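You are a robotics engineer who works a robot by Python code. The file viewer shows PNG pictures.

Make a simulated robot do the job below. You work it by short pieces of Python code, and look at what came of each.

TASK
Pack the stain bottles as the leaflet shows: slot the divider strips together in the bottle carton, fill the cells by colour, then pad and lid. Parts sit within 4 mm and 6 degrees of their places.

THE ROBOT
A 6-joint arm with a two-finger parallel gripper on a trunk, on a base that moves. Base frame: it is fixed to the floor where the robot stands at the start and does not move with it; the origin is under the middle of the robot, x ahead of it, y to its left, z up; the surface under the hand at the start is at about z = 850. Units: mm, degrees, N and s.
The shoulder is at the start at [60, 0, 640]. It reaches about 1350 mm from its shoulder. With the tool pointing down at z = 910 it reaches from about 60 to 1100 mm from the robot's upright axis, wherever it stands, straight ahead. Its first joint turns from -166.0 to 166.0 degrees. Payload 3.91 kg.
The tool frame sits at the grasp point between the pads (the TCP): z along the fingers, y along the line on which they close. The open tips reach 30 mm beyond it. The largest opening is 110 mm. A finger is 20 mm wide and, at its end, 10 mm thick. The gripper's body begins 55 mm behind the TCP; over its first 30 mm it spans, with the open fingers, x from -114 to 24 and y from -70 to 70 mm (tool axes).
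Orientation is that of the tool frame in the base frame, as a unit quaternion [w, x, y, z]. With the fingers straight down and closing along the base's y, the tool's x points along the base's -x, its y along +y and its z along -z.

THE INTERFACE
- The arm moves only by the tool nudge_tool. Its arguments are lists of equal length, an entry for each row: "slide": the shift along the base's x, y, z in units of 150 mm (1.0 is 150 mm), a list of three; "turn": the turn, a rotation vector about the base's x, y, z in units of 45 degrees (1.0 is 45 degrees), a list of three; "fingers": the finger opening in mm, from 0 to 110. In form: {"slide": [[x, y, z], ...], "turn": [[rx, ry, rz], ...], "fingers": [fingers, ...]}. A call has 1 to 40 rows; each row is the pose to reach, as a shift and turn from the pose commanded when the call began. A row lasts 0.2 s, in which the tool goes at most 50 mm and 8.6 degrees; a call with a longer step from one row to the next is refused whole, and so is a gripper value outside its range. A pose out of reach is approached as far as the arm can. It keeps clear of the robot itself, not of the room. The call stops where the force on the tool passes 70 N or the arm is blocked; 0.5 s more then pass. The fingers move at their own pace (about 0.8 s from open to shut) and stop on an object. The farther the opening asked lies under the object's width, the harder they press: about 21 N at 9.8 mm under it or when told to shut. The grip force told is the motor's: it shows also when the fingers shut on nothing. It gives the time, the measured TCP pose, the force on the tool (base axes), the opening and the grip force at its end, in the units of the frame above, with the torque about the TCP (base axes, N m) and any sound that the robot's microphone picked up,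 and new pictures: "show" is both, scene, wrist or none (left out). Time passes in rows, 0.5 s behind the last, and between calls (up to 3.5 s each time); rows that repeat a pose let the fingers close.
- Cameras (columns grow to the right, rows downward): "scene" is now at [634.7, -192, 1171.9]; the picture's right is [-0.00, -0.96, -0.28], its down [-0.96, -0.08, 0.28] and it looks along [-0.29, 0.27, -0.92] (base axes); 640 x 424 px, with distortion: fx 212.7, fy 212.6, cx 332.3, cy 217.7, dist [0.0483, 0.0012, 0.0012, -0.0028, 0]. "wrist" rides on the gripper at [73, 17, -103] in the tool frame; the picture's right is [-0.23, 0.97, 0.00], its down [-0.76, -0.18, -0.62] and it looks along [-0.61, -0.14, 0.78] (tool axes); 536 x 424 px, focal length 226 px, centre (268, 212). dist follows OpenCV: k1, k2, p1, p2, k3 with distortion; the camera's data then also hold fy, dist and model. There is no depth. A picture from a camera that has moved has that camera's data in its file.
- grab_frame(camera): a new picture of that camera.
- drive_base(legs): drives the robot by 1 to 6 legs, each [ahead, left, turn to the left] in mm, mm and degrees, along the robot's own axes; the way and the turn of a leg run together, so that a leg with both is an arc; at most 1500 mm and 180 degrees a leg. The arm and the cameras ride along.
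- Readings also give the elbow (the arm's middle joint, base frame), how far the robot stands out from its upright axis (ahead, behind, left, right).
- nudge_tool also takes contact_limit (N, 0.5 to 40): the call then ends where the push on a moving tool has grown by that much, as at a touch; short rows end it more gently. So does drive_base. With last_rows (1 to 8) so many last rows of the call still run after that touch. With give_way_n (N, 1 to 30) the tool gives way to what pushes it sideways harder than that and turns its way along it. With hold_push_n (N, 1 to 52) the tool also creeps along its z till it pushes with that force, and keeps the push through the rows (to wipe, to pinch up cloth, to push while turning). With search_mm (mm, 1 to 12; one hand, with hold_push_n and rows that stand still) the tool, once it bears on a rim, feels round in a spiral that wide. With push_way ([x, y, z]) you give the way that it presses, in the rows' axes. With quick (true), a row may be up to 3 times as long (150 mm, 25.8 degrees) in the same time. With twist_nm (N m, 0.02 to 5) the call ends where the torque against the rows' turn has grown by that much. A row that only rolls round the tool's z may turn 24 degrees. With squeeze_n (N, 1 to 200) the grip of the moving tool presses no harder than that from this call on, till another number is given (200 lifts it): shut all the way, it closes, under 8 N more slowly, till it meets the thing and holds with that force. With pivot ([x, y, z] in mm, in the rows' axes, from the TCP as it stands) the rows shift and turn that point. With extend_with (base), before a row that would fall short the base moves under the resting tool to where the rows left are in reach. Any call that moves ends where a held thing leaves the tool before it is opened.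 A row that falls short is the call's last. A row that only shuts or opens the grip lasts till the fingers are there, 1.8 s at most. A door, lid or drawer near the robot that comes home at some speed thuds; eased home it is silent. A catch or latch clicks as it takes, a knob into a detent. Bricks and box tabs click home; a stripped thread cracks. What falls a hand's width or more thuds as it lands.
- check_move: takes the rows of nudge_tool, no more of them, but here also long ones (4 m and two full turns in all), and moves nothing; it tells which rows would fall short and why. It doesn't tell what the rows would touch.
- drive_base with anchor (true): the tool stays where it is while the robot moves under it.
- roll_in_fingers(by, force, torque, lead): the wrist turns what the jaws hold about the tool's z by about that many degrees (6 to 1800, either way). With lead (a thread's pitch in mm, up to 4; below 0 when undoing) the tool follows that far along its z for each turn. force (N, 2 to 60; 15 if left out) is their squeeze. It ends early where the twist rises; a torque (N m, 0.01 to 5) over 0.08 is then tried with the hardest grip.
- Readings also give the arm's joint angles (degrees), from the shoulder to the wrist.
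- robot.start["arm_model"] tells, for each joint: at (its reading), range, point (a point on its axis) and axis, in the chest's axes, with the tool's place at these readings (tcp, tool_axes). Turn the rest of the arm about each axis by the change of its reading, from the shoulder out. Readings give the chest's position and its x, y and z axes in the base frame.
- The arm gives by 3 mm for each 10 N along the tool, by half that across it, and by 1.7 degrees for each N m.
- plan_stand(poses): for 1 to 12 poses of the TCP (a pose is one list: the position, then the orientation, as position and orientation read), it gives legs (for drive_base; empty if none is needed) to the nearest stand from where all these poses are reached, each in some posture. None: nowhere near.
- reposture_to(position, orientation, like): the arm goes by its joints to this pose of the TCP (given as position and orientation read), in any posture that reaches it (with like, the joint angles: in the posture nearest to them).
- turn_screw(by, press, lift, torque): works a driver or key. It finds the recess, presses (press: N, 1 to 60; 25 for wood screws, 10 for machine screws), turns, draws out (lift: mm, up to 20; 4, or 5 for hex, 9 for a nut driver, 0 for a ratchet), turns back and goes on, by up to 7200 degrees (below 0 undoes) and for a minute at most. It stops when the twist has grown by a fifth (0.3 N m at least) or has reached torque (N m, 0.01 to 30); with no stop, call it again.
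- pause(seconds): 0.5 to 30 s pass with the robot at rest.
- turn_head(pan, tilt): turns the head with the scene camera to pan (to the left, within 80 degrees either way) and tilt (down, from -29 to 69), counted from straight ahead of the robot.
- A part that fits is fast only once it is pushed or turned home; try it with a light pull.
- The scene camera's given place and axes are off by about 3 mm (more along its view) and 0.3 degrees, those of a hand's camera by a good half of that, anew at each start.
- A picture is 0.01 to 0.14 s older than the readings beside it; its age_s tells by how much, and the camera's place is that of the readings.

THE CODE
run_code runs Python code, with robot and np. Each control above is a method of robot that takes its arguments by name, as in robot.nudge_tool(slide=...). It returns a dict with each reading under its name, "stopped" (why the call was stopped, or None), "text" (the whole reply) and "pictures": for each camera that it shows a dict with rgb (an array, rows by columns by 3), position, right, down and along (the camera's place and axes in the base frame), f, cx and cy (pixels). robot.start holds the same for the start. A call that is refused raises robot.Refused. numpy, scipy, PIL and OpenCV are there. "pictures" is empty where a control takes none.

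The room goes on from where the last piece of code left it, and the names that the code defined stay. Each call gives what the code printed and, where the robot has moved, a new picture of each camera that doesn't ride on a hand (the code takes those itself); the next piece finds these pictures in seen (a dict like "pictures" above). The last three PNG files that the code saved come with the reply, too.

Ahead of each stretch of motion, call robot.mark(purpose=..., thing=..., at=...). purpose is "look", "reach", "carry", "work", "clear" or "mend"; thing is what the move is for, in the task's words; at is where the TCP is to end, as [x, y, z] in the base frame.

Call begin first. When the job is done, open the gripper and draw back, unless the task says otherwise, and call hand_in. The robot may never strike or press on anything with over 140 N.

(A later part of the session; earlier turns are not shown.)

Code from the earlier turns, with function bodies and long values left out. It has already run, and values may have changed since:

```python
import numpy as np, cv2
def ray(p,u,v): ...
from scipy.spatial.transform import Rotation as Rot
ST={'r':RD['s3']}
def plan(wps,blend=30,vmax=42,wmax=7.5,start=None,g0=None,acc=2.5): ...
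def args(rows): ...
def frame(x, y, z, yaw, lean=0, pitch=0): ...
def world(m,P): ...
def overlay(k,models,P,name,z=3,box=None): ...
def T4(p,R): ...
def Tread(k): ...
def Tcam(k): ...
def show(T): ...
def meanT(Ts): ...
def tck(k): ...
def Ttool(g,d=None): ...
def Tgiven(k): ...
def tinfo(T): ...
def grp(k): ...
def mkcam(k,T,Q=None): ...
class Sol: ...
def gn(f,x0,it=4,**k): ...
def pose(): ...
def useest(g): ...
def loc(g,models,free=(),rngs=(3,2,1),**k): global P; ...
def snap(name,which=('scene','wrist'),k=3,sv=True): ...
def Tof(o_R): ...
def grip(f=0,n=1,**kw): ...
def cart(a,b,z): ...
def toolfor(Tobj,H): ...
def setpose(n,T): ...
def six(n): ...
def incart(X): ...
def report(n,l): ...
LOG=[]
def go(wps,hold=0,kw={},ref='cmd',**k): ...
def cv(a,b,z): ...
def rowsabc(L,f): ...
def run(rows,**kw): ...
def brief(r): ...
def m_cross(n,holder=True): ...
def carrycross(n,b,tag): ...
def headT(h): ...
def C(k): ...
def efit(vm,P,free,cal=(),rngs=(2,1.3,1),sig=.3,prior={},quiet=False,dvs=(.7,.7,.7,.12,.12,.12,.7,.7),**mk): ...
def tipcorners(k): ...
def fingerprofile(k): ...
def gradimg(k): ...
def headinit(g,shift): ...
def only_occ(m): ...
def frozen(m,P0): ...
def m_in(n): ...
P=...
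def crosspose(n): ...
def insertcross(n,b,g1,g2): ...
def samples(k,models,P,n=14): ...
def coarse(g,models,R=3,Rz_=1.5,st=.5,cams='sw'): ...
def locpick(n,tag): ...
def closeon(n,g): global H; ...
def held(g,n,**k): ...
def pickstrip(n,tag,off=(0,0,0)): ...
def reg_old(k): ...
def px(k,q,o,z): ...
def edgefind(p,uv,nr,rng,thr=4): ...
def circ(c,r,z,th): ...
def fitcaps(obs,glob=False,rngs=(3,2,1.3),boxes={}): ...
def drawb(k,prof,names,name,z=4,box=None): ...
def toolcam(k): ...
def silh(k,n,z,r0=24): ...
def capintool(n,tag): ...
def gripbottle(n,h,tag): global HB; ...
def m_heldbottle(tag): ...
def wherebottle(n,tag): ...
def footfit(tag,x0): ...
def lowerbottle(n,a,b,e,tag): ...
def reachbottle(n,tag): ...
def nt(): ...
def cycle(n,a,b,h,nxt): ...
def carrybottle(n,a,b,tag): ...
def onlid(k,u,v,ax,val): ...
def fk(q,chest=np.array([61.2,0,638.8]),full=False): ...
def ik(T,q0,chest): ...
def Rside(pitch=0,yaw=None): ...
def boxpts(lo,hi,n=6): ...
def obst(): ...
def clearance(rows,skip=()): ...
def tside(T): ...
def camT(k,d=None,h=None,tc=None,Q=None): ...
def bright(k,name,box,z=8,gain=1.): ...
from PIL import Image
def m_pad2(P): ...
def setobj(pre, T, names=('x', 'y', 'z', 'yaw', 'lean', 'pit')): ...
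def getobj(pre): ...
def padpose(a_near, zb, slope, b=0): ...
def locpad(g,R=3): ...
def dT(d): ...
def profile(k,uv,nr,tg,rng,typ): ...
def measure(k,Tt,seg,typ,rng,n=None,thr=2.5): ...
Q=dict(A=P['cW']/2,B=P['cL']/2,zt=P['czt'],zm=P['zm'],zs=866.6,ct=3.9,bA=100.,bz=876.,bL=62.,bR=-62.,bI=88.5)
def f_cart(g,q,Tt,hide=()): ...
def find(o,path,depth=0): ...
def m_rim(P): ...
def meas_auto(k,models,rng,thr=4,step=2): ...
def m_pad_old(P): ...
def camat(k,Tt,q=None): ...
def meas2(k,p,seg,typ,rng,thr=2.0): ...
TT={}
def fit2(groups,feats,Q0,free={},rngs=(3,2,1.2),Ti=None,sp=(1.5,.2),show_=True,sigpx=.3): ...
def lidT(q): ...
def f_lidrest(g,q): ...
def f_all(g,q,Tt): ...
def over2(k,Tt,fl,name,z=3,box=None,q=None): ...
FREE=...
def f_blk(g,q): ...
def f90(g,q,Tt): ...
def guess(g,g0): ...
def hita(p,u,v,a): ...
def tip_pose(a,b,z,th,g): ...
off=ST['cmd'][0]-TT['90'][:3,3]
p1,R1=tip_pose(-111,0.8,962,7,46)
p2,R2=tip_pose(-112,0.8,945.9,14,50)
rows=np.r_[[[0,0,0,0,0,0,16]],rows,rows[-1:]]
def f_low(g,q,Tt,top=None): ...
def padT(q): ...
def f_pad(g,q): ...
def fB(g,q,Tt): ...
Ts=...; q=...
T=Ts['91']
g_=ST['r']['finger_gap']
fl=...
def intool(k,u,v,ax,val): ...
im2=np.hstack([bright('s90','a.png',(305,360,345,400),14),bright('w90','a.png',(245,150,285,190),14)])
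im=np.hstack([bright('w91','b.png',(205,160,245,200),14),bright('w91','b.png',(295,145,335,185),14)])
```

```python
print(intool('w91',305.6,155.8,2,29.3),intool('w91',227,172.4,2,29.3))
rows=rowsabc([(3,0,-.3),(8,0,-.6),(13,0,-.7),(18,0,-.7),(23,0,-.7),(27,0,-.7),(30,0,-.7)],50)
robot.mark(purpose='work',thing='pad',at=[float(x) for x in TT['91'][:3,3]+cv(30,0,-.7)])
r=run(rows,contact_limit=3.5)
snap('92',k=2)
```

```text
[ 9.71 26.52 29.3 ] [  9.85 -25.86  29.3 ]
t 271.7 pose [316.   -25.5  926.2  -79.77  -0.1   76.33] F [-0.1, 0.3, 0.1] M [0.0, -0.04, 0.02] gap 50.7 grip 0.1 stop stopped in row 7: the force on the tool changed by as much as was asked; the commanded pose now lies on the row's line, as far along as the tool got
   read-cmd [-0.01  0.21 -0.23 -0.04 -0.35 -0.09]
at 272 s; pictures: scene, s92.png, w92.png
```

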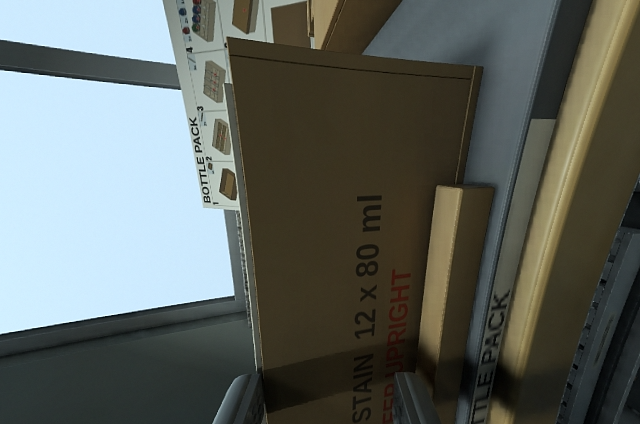

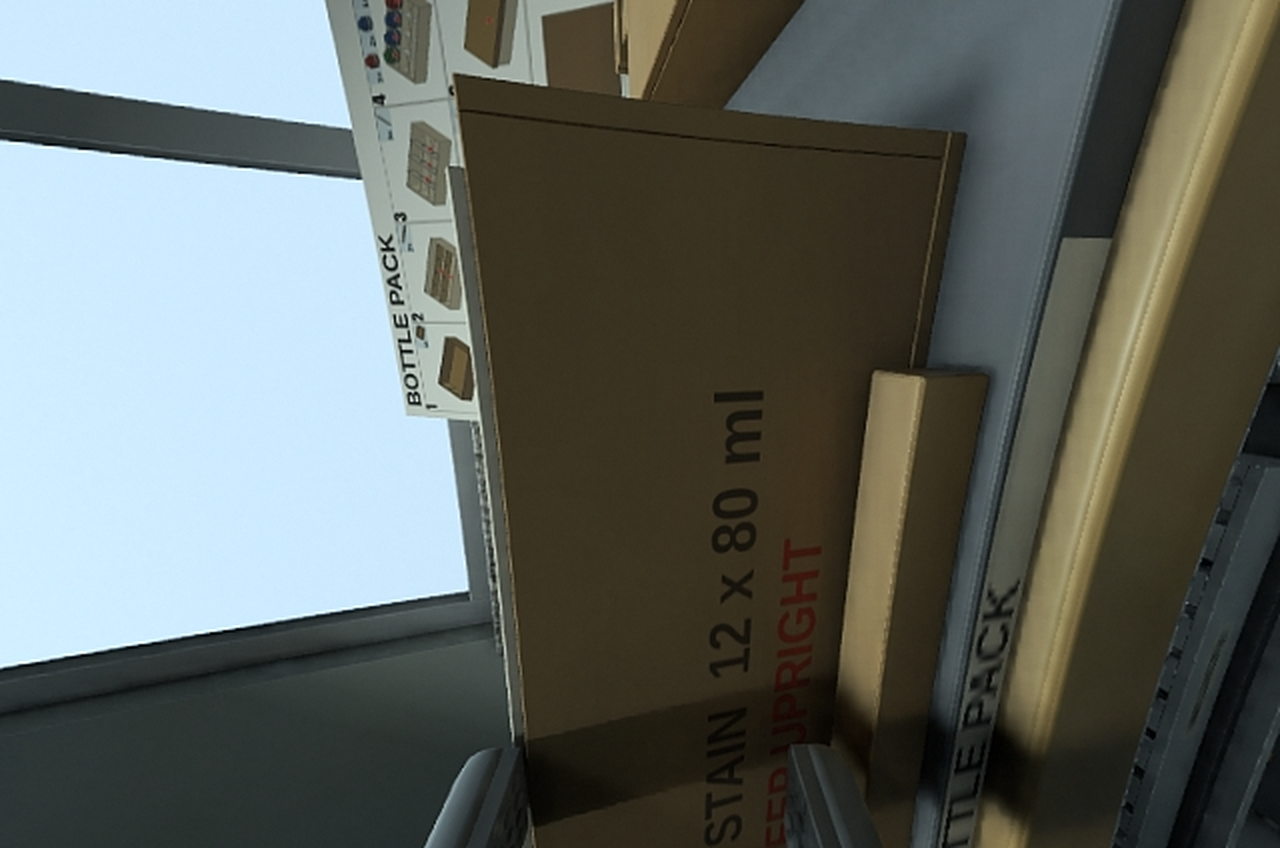

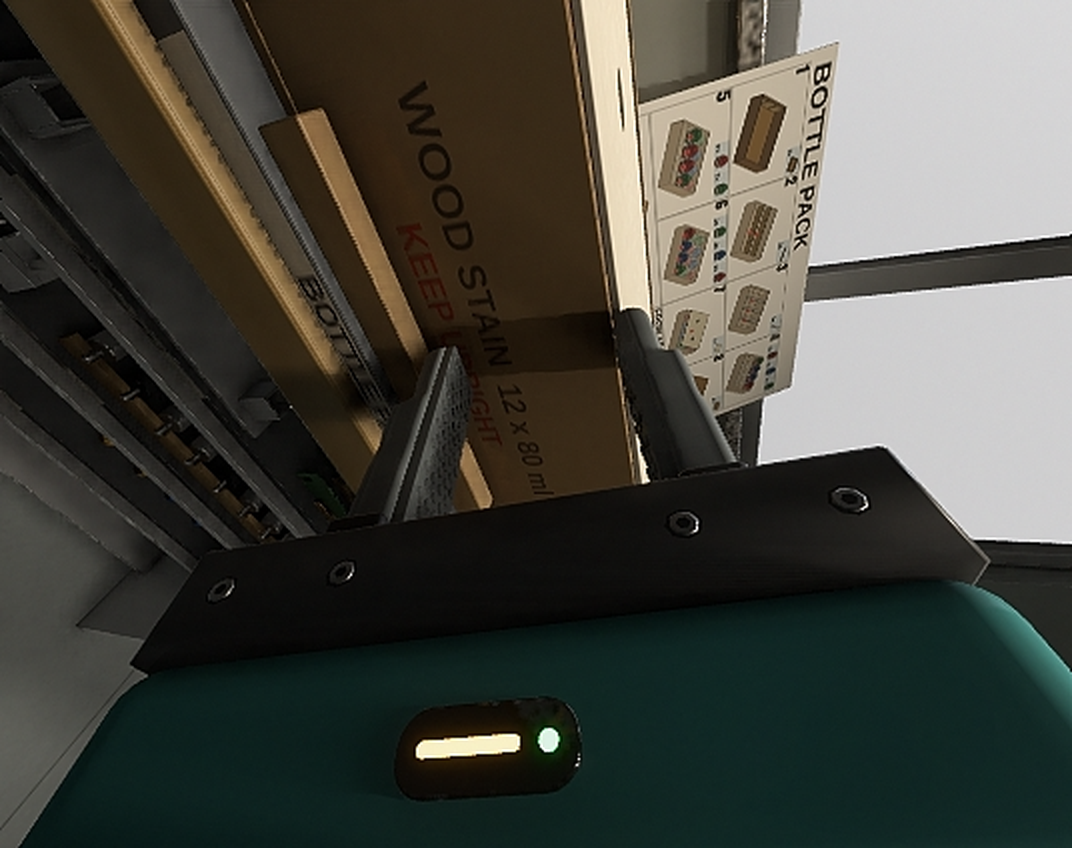

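```python
guess('92','91')
def f92(g,q,T): 
    Tp=padT(q);c=lambda *x:Tp[:3,:3]@np.array(x,float)+Tp[:3,3];w,l,t=P['pW']/2,P['pL']/2,q['pt']
    return f90(g,q,T)+f_blk(g,q)+[('pTs','s',c(-w,-l+1,0),c(-w,-60,0),'s'),('pRs','s',c(-w,-l,-.3),c(-w,-l,-t+.6),'s'),('pTw','w',c(-w,25,0),c(-w,l-2,0),'s')]
fit2(['92'],lambda g,q,T:f90(g,q,T)+f_blk(g,q),Q,rngs=(6,4,2),show_=False)
Q.update(pa=-87.3,pzz=946.95)
Ts,q=fit2(['92'],f92,Q,free=dict(pa=1.5,pb=.7,pzz=.1,pyw=.5),rngs=(3,2,1.2))
T=Ts['92'];g_=ST['r']['finger_gap']
print('upper tip',incart(T[:3,:3]@[0,g_/2,29.35]+T[:3,3]),'lower',incart(T[:3,:3]@[0,-g_/2,29.35]+T[:3,3]))
print('cmd',tside(T4(ST['cmd'][0],ST['cmd'][1].as_matrix())))
fl=f92('92',q,T)
over2('s92',T,fl,'a.png',3,(200,20,510,424),q)
bright('s92','b.png',(230,344,310,424),12)
bright('w92','c.png',(270,110,360,230),10)
for l in LOG[-8:]:print(l[1],l[2])
```

```text
s92 corner n46 -0.06/0.26; s92 seamV n44 0.07/0.19; s92 seamS n19 -0.13/0.09; s92 botS n21 -0.17/0.12; w92 seamW n11 -0.14/0.05; w92 botW n11 -0.23/0.07; s92 rimN n6 0.04/0.24; s92 bTs n36 0.09/0.14; w92 bTw n29 0.14/0.24; s92 bBs n18 0.69/0.17; w92 bBw n28 0.16/0.20; s92 bRs n5 0.03/0.16; w92 bLw n3 -0.02/0.13; s92 pTs n31 -0.07/0.22; s92 pRs n2 0.01/0.04; w92 pTw n25 -0.11/0.11
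92 true [-122.56    0.51  926.13   -0.21   13.6    -0.21] read [-123.63    0.79  926.2    -0.11   13.67   -0.11] sd(tool) [0.1  0.17 0.16 0.14 0.09 0.04]
pa -86.34(0.57), pb 0.28(0.20), pzz 947.00(0.09), pyw -0.28(0.39)
upper tip [-88.07   0.47 943.87] lower [-99.99   0.33 894.59]
cmd [-123.66    0.58  926.43    0.     14.     -0.  ]
[-1.33  0.13 -0.3   0.11  0.01  0.34] [52.2, -0.7, 0.0, 132.9, 108.8, 70.6, -45.4]
[-2.12  1.02 -0.1   0.16  0.19 -0.19] [45.9, 2.1, 0.0, 129.7, 113.8, 65.7, -46.9]
[-2.32  0.52 -0.4  -0.11 -0.01 -0.24] [45.9, 2.1, 0.0, 129.8, 113.9, 65.8, -47.4]
[-2.16  0.74  1.1  -0.07  0.17 -0.29] [42.5, -5.3, 0.0, 126.2, 111.1, 58.9, -37.1]
[-2.47 -0.21  1.78 -0.07 -0.27  0.02] [9.9, -16.9, 0.0, 138.7, 143.7, 35.6, -59.7]
[-2.26  0.7   1.67 -0.07 -0.27  0.02] [9.7, -15.8, 0.0, 140.1, 146.2, 37.7, -62.6]
[-1.76  1.56  1.87 -0.11 -0.29 -0.13] [10.8, -19.3, 0.0, 139.7, 126.3, 25.7, -44.5]
[-0.01  0.21 -0.23 -0.04 -0.35 -0.09] [9.5, -16.7, 0.0, 138.1, 130.0, 25.4, -47.8]
at 272 s; pictures: a.png, b.png, c.png
```

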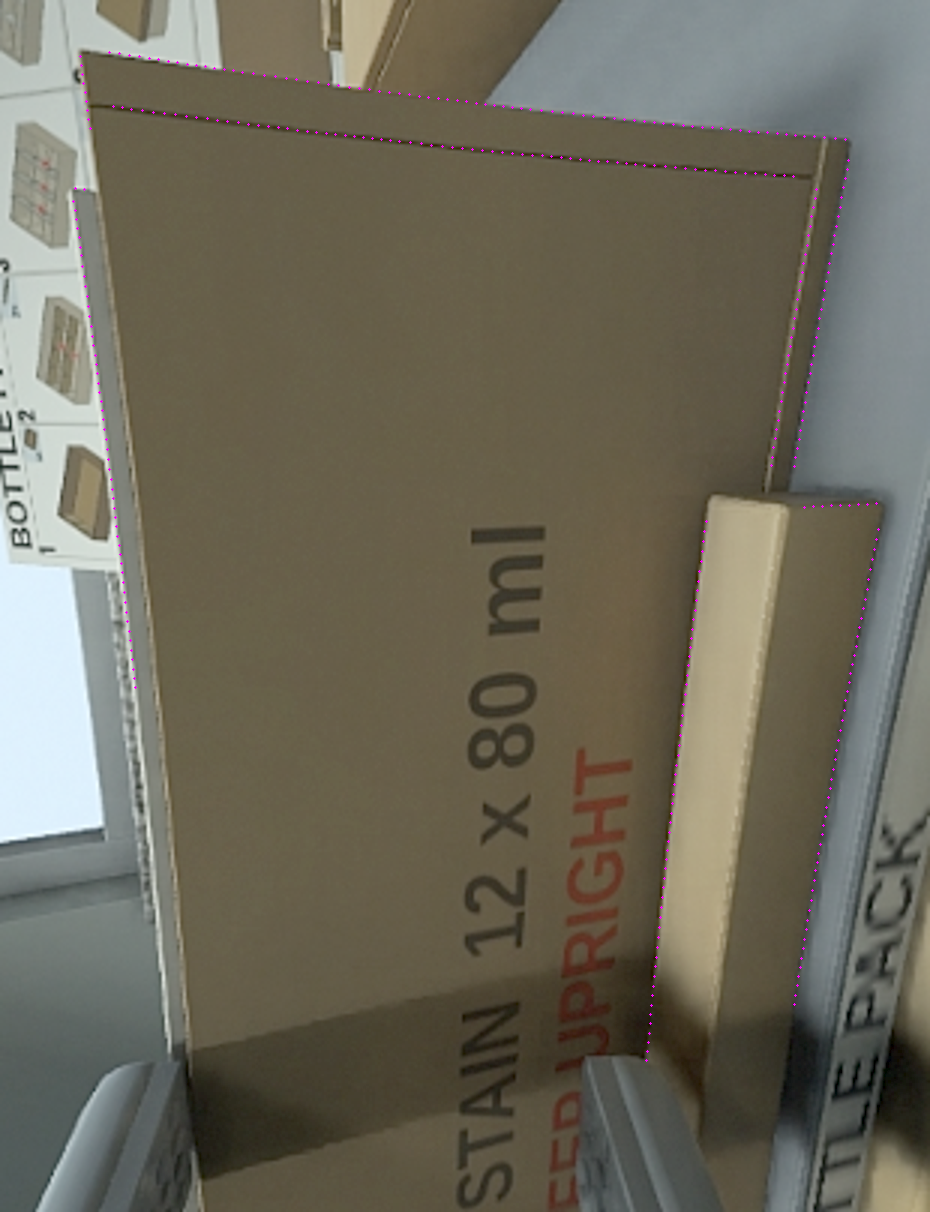

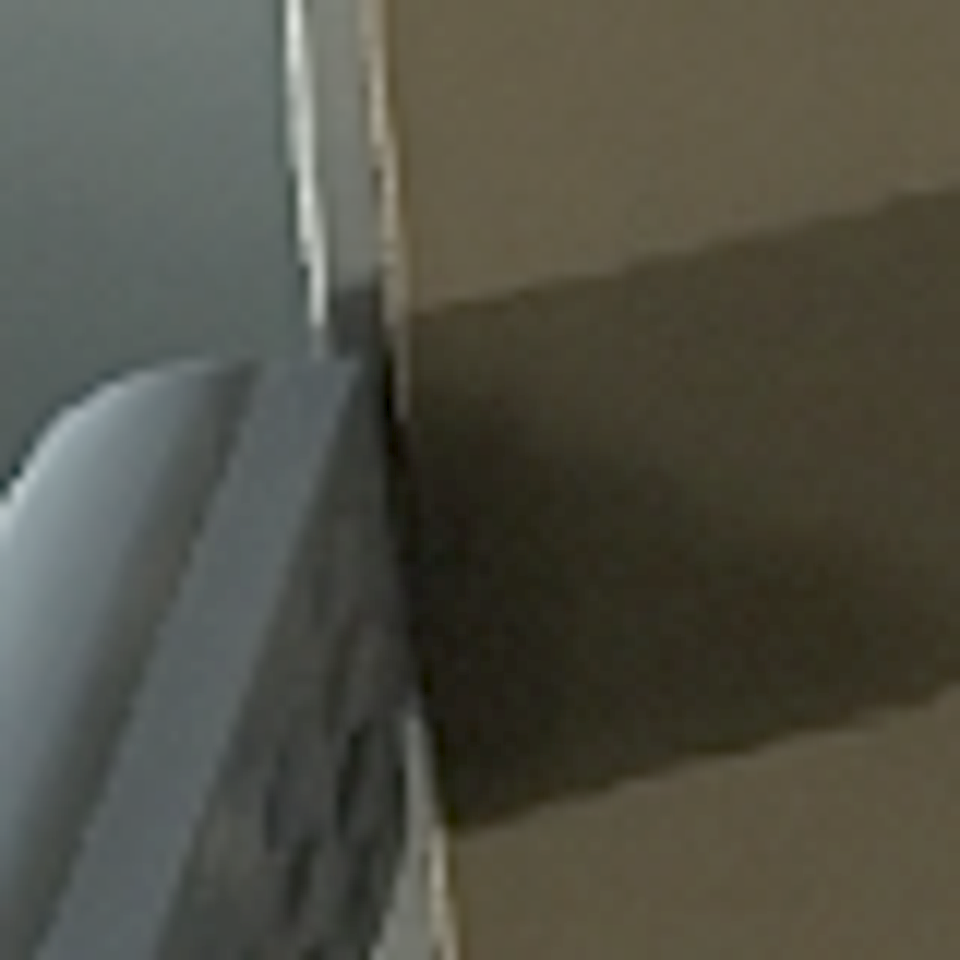

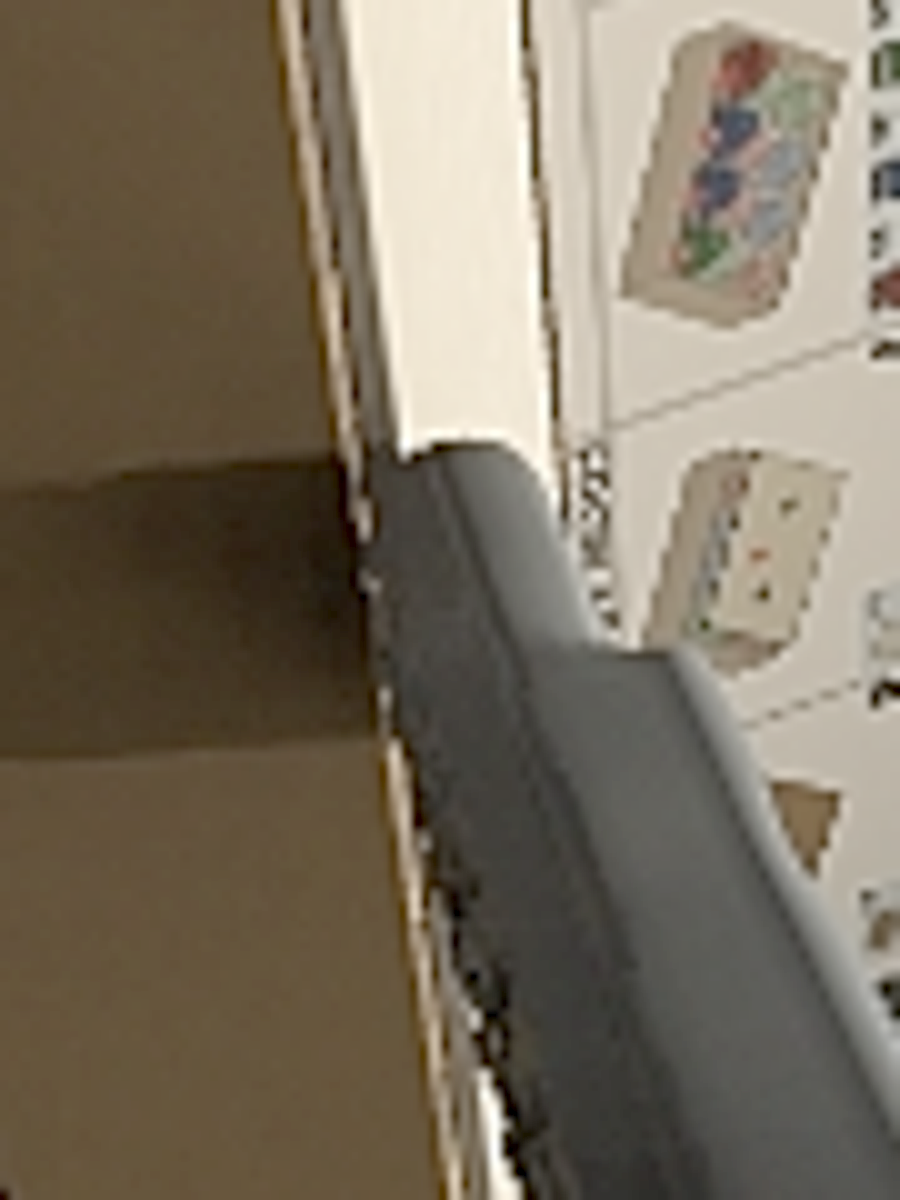

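```python
rows=rowsabc([(-.2,0,1.5),(0.5,0,1.6),(3,0,1.6),(5.5,0,1.5),(7,0,1.5)],50)
robot.mark(purpose='work',thing='pad',at=[float(x) for x in TT['92'][:3,3]+cv(7,0,1.5)])
r=run(rows,contact_limit=4)
snap('93',k=2)
```

```text
t 273.0 pose [324.3  -24.9  926.   -79.82  -0.06  76.39] F [0.5, -0.4, 0.2] M [0.0, 0.02, -0.01] gap 50.0 grip 0.2 stop None
   read-cmd [ 1.4  -0.44 -1.93  0.01 -0.39 -0.15]
at 273 s; pictures: scene, s93.png, w93.png
```

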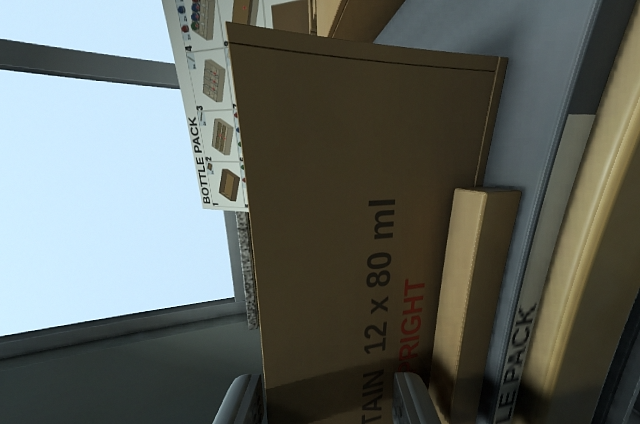

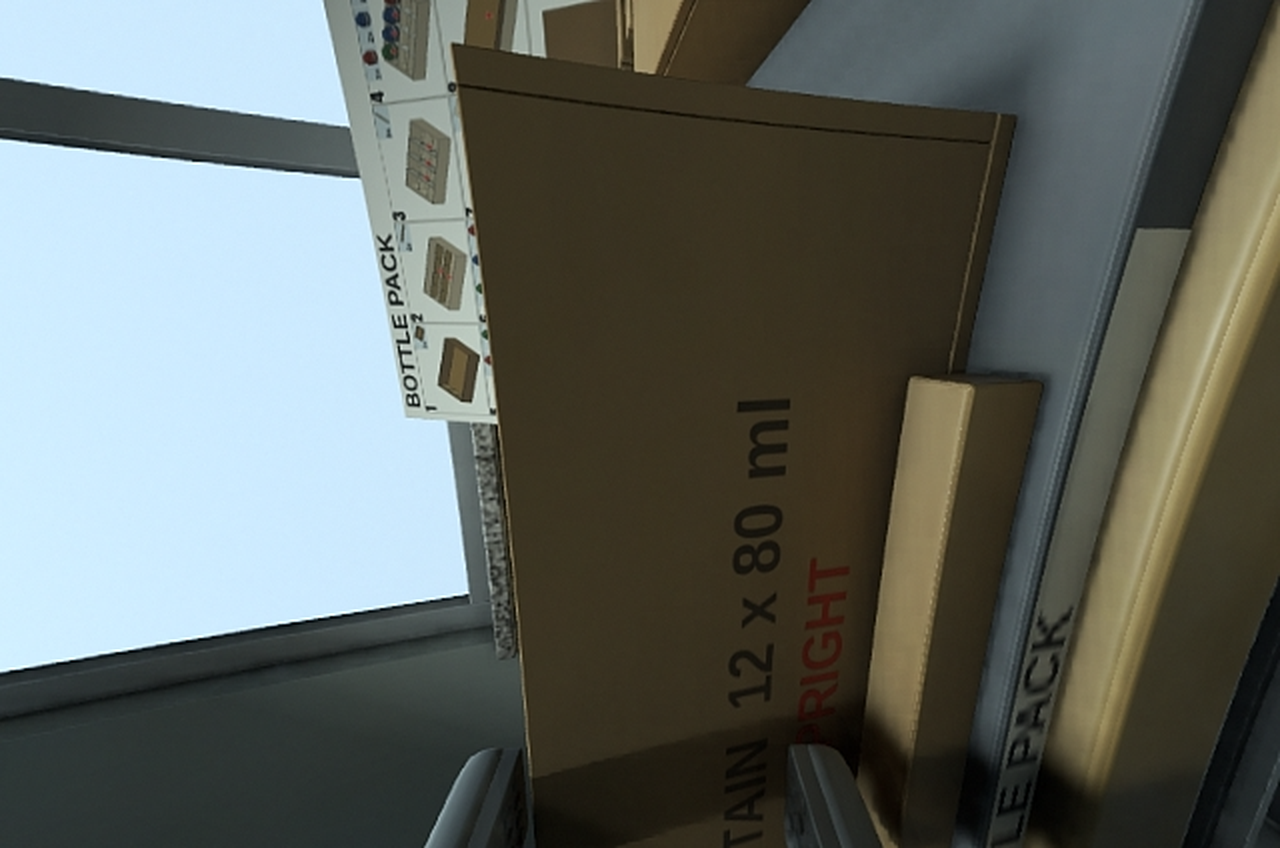

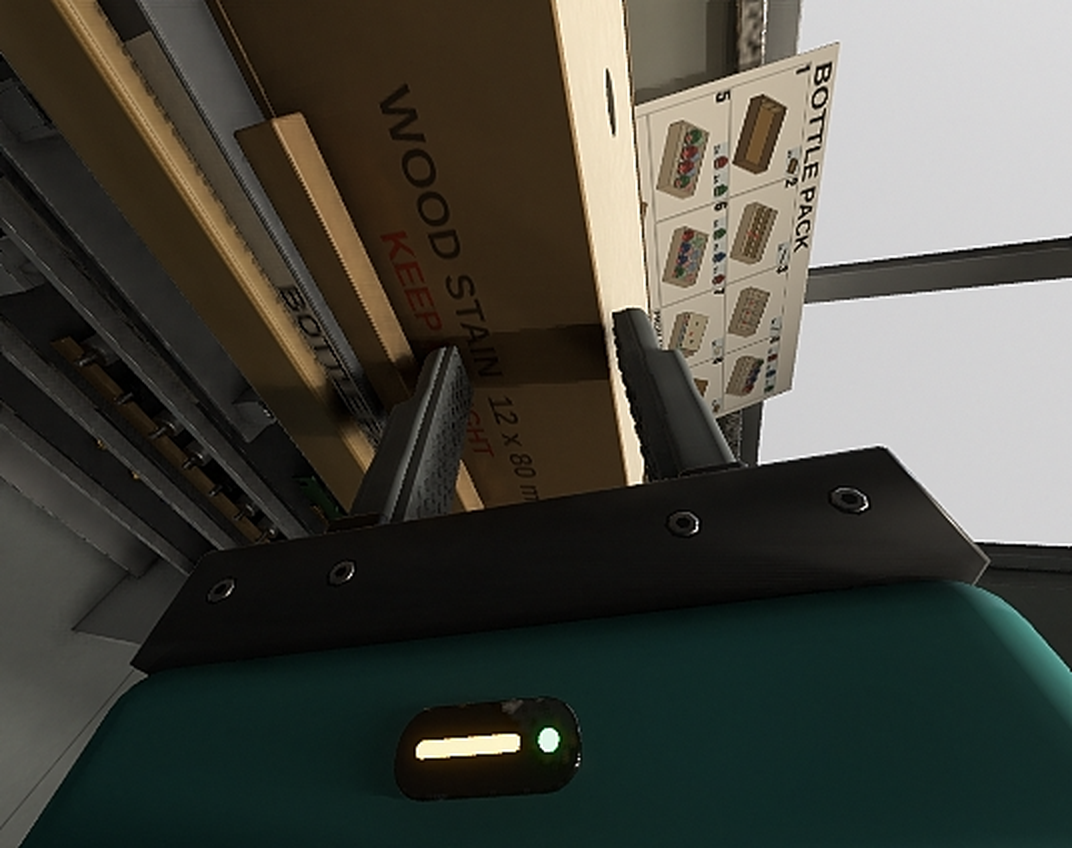

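```python
guess('93','92')
Q.update(ca=0.,cb=0.,cyw=0.)
def cc(q): 
    Rm=Rot.from_euler('z',q['cyw'],degrees=True);return lambda a,b,z:cart(*(Rm.apply([a,b,z])+[q['ca'],q['cb'],0]))
def f_low(g,q,Tt,top=None):
    A,B,zt,zm,t=q['A'],q['B'],q['zt'],q['zm'],q['ct'];c=cart if int(g)<92 else cc(q);top=top or zt
    return [('corner','s',c(-A,-B,zm+1),c(-A,-B,top-2),'s'),
       ('seamV','s',c(-A,-B+t,zm+7),c(-A,-B+t,top-2),'v'),
       ('seamS','s',c(-A,-B+5,q['zs']),c(-A,-83,q['zs']),'r'),
       ('botS','s',c(-A,-B+2,zm),c(-A,-83,zm),'s'),
       ('seamW','w',c(-A,83,q['zs']),c(-A,B-3,q['zs']),'r'),
       ('botW','w',c(-A,83,zm),c(-A,B-3,zm),'s')]
def f93(g,q,T):
    c=cc(q);A,B,zt=q['A'],q['B'],q['zt']
    return f_low(g,q,T)+f_blk(g,q)+([('rimN','s',c(-A,-B+1,zt),c(-A,-60,zt),'s'),('rimW','w',c(-A,20,zt),c(-A,B-3,zt),'s')] if g=='93' else [])
fit2(['93'],f93,Q,rngs=(6,4,2),show_=False)
Ts,q=fit2(['92','93'],f93,Q,free=dict(ca=1,cb=.3,cyw=.2),rngs=(2,1.2))
T=Ts['93'];g_=ST['r']['finger_gap']
print('upper tip',incart(T[:3,:3]@[0,g_/2,29.35]+T[:3,3]),'cam',incart(camat('w93',T)['position']))
A,B=Q['A'],Q['B']
fl=[('x','w',cart(A,-B,944.55),cart(A,B,944.55),'s'),('x','w',cart(80.5,-110,942.7),cart(80.5,110,942.7),'s'),('x','w',cart(-A,-B,944.55),cart(-A,B,944.55),'s'),('x','w',cart(-A+3.9,-B,944.55),cart(-A+3.9,B,944.55),'s')]
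over2('w93',T,fl,'a.png',9,(265,0,345,150),q)
bright('w93','b.png',(265,0,345,150),9,gain=.95)
```

```text
s92 corner n44 0.04/0.19; s92 seamV n44 0.03/0.10; s92 seamS n19 0.07/0.09; s92 botS n21 0.02/0.12; w92 seamW n11 0.05/0.05; w92 botW n11 -0.02/0.07; s92 bTs n36 -0.27/0.11; w92 bTw n28 -0.00/0.18; s92 bBs n27 0.19/0.21; w92 bBw n28 -0.00/0.20; s92 bRs n5 -0.05/0.14; w92 bLw n3 0.07/0.13; s93 corner n52 0.02/0.20; s93 seamV n48 -0.06/0.07; s93 seamS n21 0.01/0.06; s93 botS n23 -0.05/0.12; w93 seamW n11 0.04/0.05; w93 botW n12 -0.11/0.07; s93 bTs n38 -0.41/0.08; w93 bTw n29 -0.14/0.16; s93 bBs n30 0.39/0.14; w93 bBw n30 -0.02/0.15; s93 bRs n5 -0.09/0.12; w93 bLw n4 0.17/0.05; s93 rimN n37 0.03/0.32; w93 rimW n28 0.36/0.20
92 true [-122.39    0.4   926.1    -0.06   13.57   -0.12] read [-123.63    0.79  926.2    -0.11   13.67   -0.11] sd(tool) [0.14 0.24 0.26 0.16 0.13 0.06]
93 true [-115.14   -0.01  927.87    0.05   13.75   -0.01] read [-115.36   -0.1   926.     -0.16   13.61   -0.06] sd(tool) [0.08 0.12 0.14 0.12 0.08 0.04]
ca 0.34(0.07), cb 0.07(0.12), cyw 0.02(0.06)
upper tip [-80.69   0.02 945.18] cam [-212.48   75.11  969.61]
at 273 s; pictures: a.png, b.png
```

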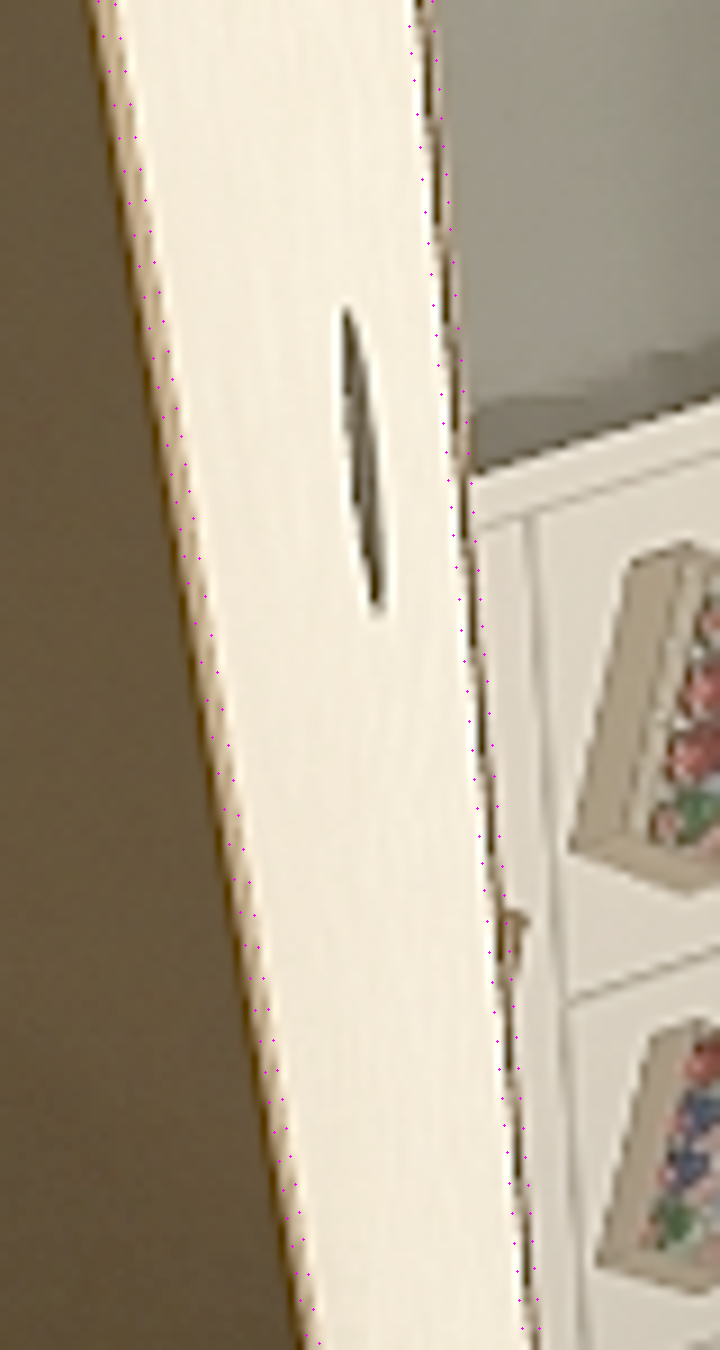

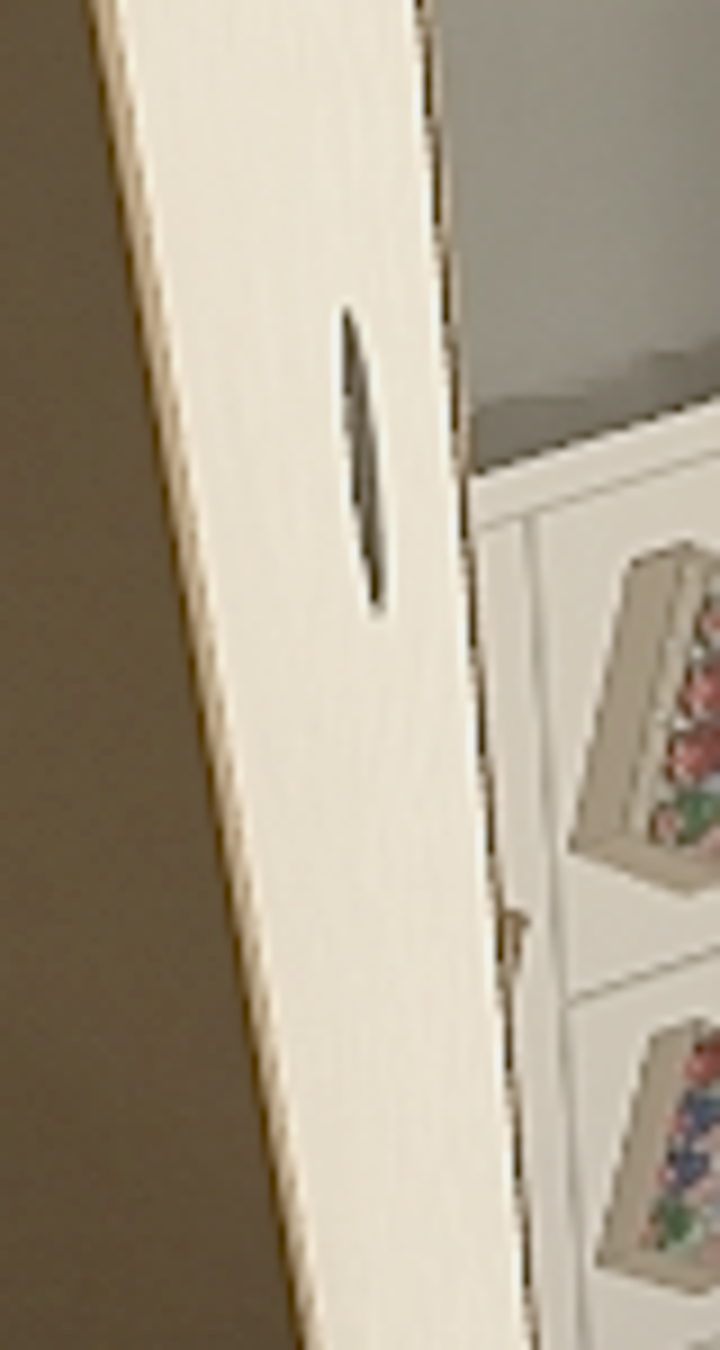

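```python
Q.update(q)
p,R=ST['cmd']
Rl=Rside(1.0)
w=[(p+cv(-22,0,6),None,50),(cart(-186,-90,925),Rside(9),48),(cart(-186,-285,881),Rl,46),(cart(-169,-302.3,879.2),Rl,46)]
rows=plan(w,start=ST['cmd'],blend=[12,45,14],vmax=38,acc=3.2)
print(np.round(rows,1));print(clearance(rows,skip=('pad',)))
print([clearance(rows[i:i+1],skip=('pad',))['lid'] for i in range(len(rows))])
print(robot.check_move(**args(rows))['text'])
```

```text
[[  -5.2   -0.9    1.4    0.     0.     0.    50. ]
 [ -20.    -6.4    5.     0.    -0.1   -0.    49.9]
 [ -30.2  -31.5    3.5    0.3   -1.4   -0.    49.4]
 [ -40.5  -64.8    0.4    0.6   -3.1   -0.    48.8]
 [ -46.5  -99.    -4.     0.9   -4.7   -0.    48.1]
 [ -45.8 -133.5  -10.4    1.1   -6.2   -0.    47.7]
 [ -40.  -167.2  -18.     1.4   -7.6   -0.    47.3]
 [ -33.9 -200.8  -25.7    1.6   -9.    -0.    47. ]
 [ -27.8 -234.5  -33.4    1.9  -10.4   -0.    46.6]
 [ -21.6 -268.2  -41.1    2.1  -11.8   -0.    46.3]
 [ -14.  -293.6  -46.7    2.3  -12.7   -0.    46. ]
 [  -1.7 -304.2  -48.3    2.3  -12.8   -0.    46. ]
 [   2.8 -307.4  -48.7    2.3  -12.8   -0.    46. ]]
{'table': 24, 'mat': 25, 'carton': 0, 'lid': 9}
[57, 65, 66, 76, 76, 48, 27, 27, 26, 26, 23, 13, 9]
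every row is in reach
at 273 s; pictures: scene
```

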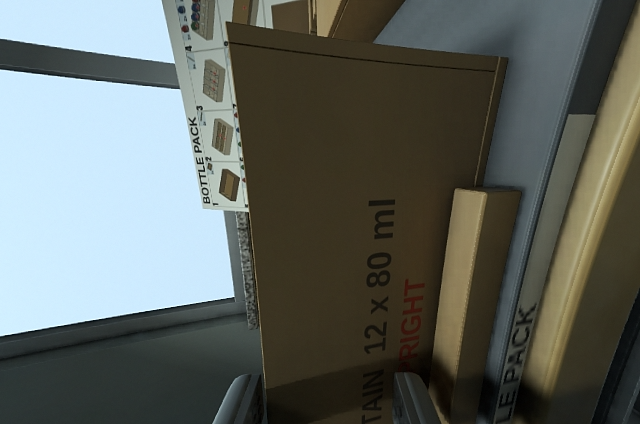

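```python
robot.mark(purpose='reach',thing='lid',at=[float(x) for x in cart(-156,-302.3,880)])
run(np.r_[rows,rows[-1:]])
snap('94',k=2)
```

```text
t 276.7 pose [ 325.9  -332.5   880.2   -79.5     0.14   89.15] F [0.1, -0.1, 0.6] M [-0.01, 0.0, -0.01] gap 46.3 grip 0.1 stop None
   read-cmd [ 0.22 -0.68  1.    0.16 -0.12  0.18]
at 277 s; pictures: scene, s94.png, w94.png
```

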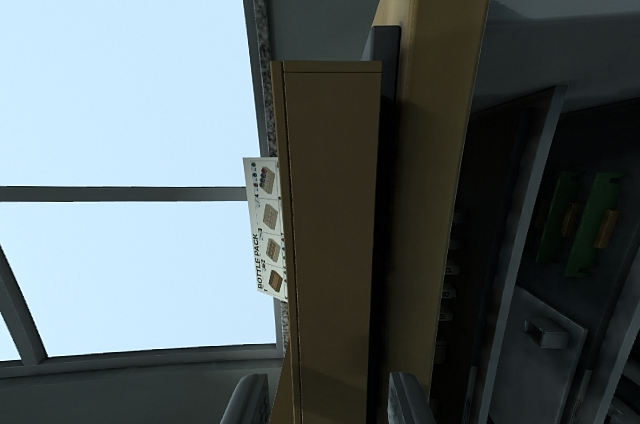

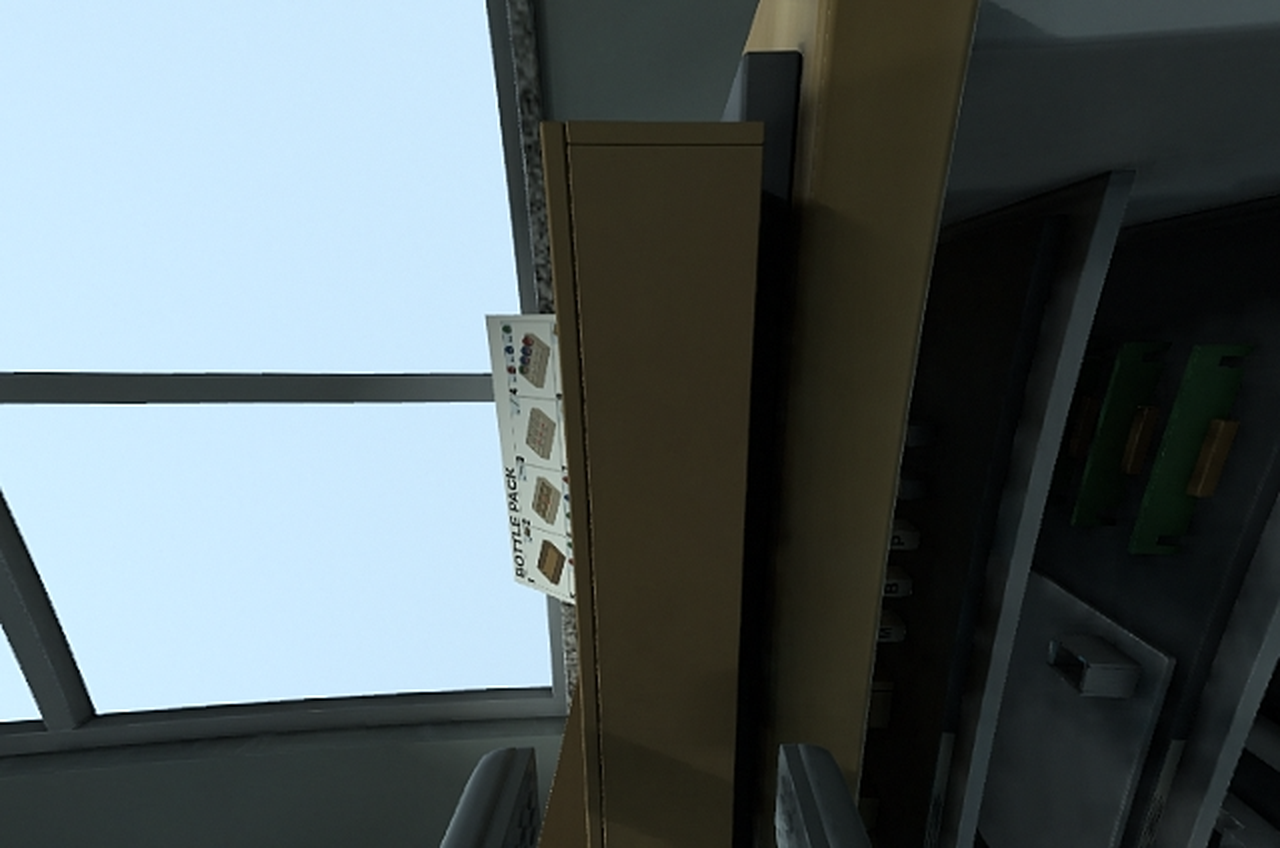

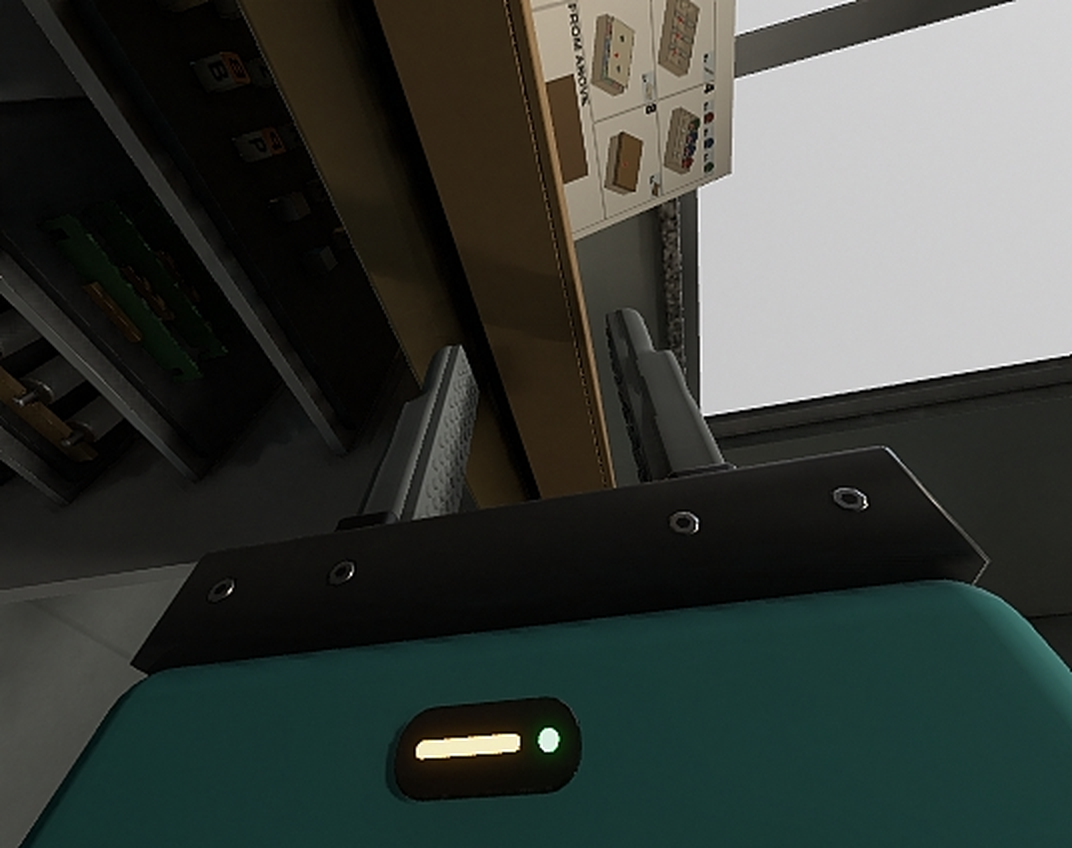

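```python
def f_lidface(T,q,wtop=True):
    A,B,h=q['lA'],q['lB'],q['lh'];c=lambda *x:T[:3,:3]@np.array(x,float)+T[:3,3]
    return [('lR','s',c(-A,-B,-h+1.5),c(-A,-B,-4.5),'s'),('lseam','s',c(-A,-B+q['lt'],-h+1.5),c(-A,-B+q['lt'],-4.5),'v'),
        ('lbot1','s',c(-A,-B+1.5,-h),c(-A,-85,-h),'s'),('lbot2','s',c(-A,-85,-h),c(-A,-22,-h),'s'),
        ('ltop1','s',c(-A,-B+1.5,0),c(-A,-85,0),'s'),('ltop2','s',c(-A,-85,0),c(-A,-22,0),'s'),
        ('lbotw1','w',c(-A,10,-h),c(-A,60,-h),'s'),('lbotw2','w',c(-A,60,-h),c(-A,B-3,-h),'s'),
        ('ltopw1','w',c(-A,10,0),c(-A,60,0),'s'),('ltopw2','w',c(-A,60,0),c(-A,B-3,0),'s')]
f94=lambda g,q,T:f_lidface(lidT(q),q)
TT['94']=Tread('s94')
Ts,q=fit2(['94'],f94,Q,rngs=(6,4,2,1.2))
T=Ts['94']
over2('s94',T,f94('94',q,T),'a.png',3,(200,20,460,424),q)
over2('w94',T,f94('94',q,T),'b.png',4,(150,0,380,260),q)
def tips(T,g): return incart(T[:3,:3]@[0,.45+g/2,29.6]+T[:3,3]),incart(T[:3,:3]@[0,.45-g/2,29.6]+T[:3,3])
print(tips(T,33.5),Q['la']-Q['lA'],Q['zm'],Q['zm']+Q['lh'])
```

```text
s94 lR n0 0.00/0.00; s94 lseam n0 0.00/0.00; s94 lbot1 n24 -0.25/0.14; s94 lbot2 n28 -0.29/0.09; s94 ltop1 n0 0.00/0.00; s94 ltop2 n0 0.00/0.00; w94 lbotw1 n18 0.13/0.05; w94 lbotw2 n14 0.10/0.04; w94 ltopw1 n19 -0.30/0.06; w94 ltopw2 n10 -0.31/0.03
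94 true [-168.91 -303.01  880.2     0.18    0.85    0.14] read [-168.91 -303.01  880.2     0.18    0.85    0.14] sd(tool) [1.5  0.17 0.54 0.2  0.19 0.05]

(array([-139.05, -302.96,  896.96]), array([-139.55, -302.88,  863.46])) -129.3938353302088 862.5309736298441 896.1361505140997
at 277 s; pictures: a.png, b.png
```

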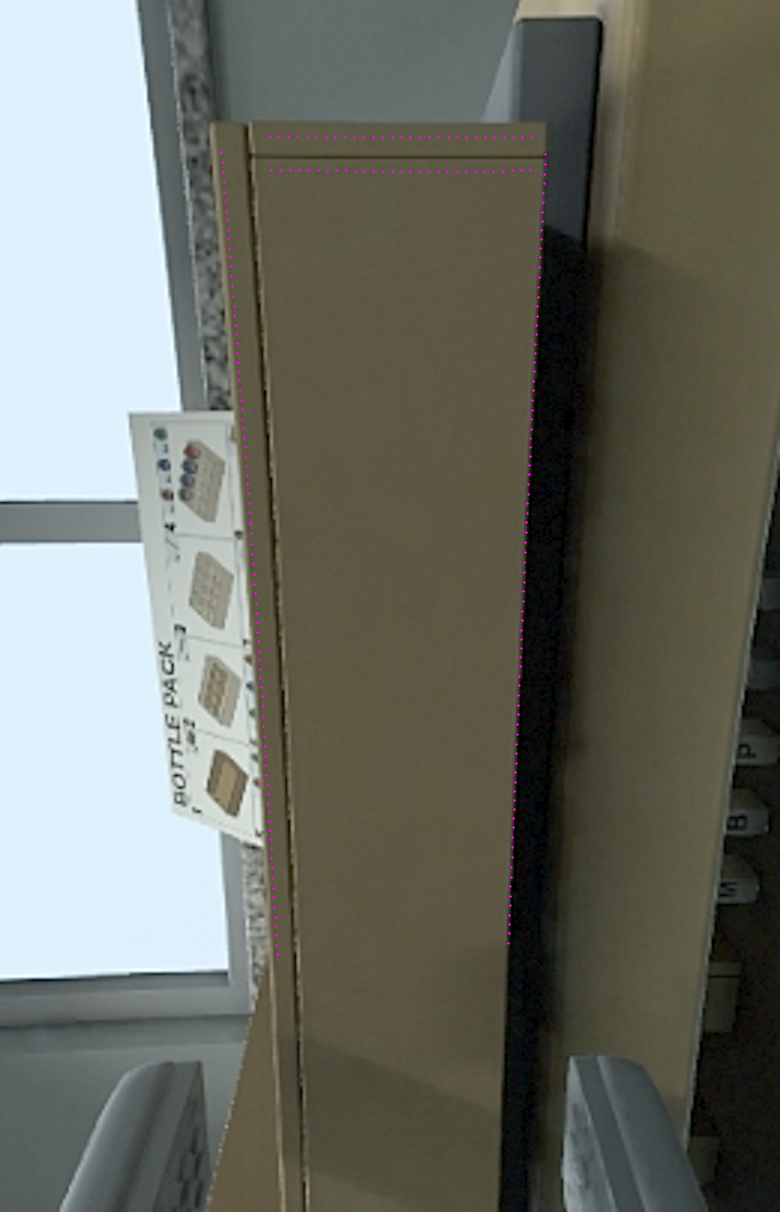

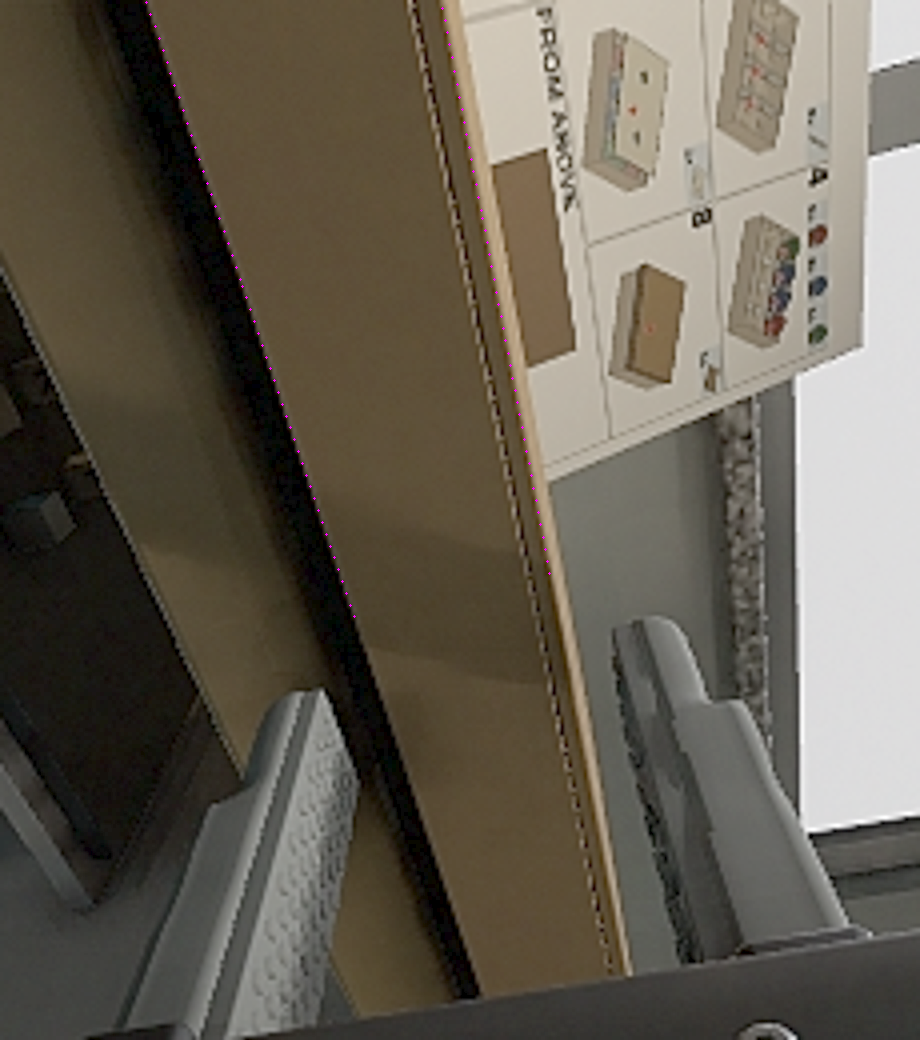

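```python
import scipy.optimize as so
def least_squares(f,x0,**k):
    x0=np.array(x0,float);s=so.least_squares(lambda y:f(x0+y-1),np.ones(len(x0)),**k);s.x=x0+s.x-1;return s
TT['94']=Tread('s94')
Ts,q=fit2(['94'],f94,Q,rngs=(7,4,2,1.2))
T=Ts['94']
over2('s94',T,f94('94',q,T),'a.png',3,(200,20,460,424),q)
print(tips(T,33.5),Q['la']-Q['lA'],Q['zm'],Q['zm']+Q['lh'])
Ts,q=fit2(['94'],f94,Q,free=dict(lh=.3),rngs=(2,1.2))
print(tips(Ts['94'],33.5))
```

```text
s94 lR n19 0.04/0.19; s94 lseam n18 0.02/0.07; s94 lbot1 n25 0.13/0.14; s94 lbot2 n29 -0.13/0.13; s94 ltop1 n17 -0.05/0.21; s94 ltop2 n29 -0.01/0.31; w94 lbotw1 n18 0.02/0.07; w94 lbotw2 n14 -0.08/0.03; w94 ltopw1 n19 0.11/0.06; w94 ltopw2 n10 0.08/0.03
94 true [-167.36 -302.62  879.88    0.4     0.91    0.25] read [-168.91 -303.01  880.2     0.18    0.85    0.14] sd(tool) [0.15 0.14 0.22 0.19 0.13 0.03]

(array([-137.49, -302.48,  896.61]), array([-138.03, -302.34,  863.11])) -129.3938353302088 862.5309736298441 896.1361505140997
s94 lR n19 0.05/0.19; s94 lseam n18 0.00/0.07; s94 lbot1 n25 0.12/0.14; s94 lbot2 n29 -0.14/0.12; s94 ltop1 n17 -0.08/0.22; s94 ltop2 n29 -0.01/0.31; w94 lbotw1 n18 0.03/0.07; w94 lbotw2 n14 -0.05/0.03; w94 ltopw1 n19 0.08/0.06; w94 ltopw2 n10 0.05/0.03
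94 true [-167.15 -302.66  879.81    0.38    0.9     0.23] read [-168.91 -303.01  880.2     0.18    0.85    0.14] sd(tool) [0.18 0.2  0.54 0.19 0.14 0.04]
lh 33.53(0.18)
(array([-137.28, -302.53,  896.55]), array([-137.81, -302.4 ,  863.05]))
at 277 s; pictures: a.png
```

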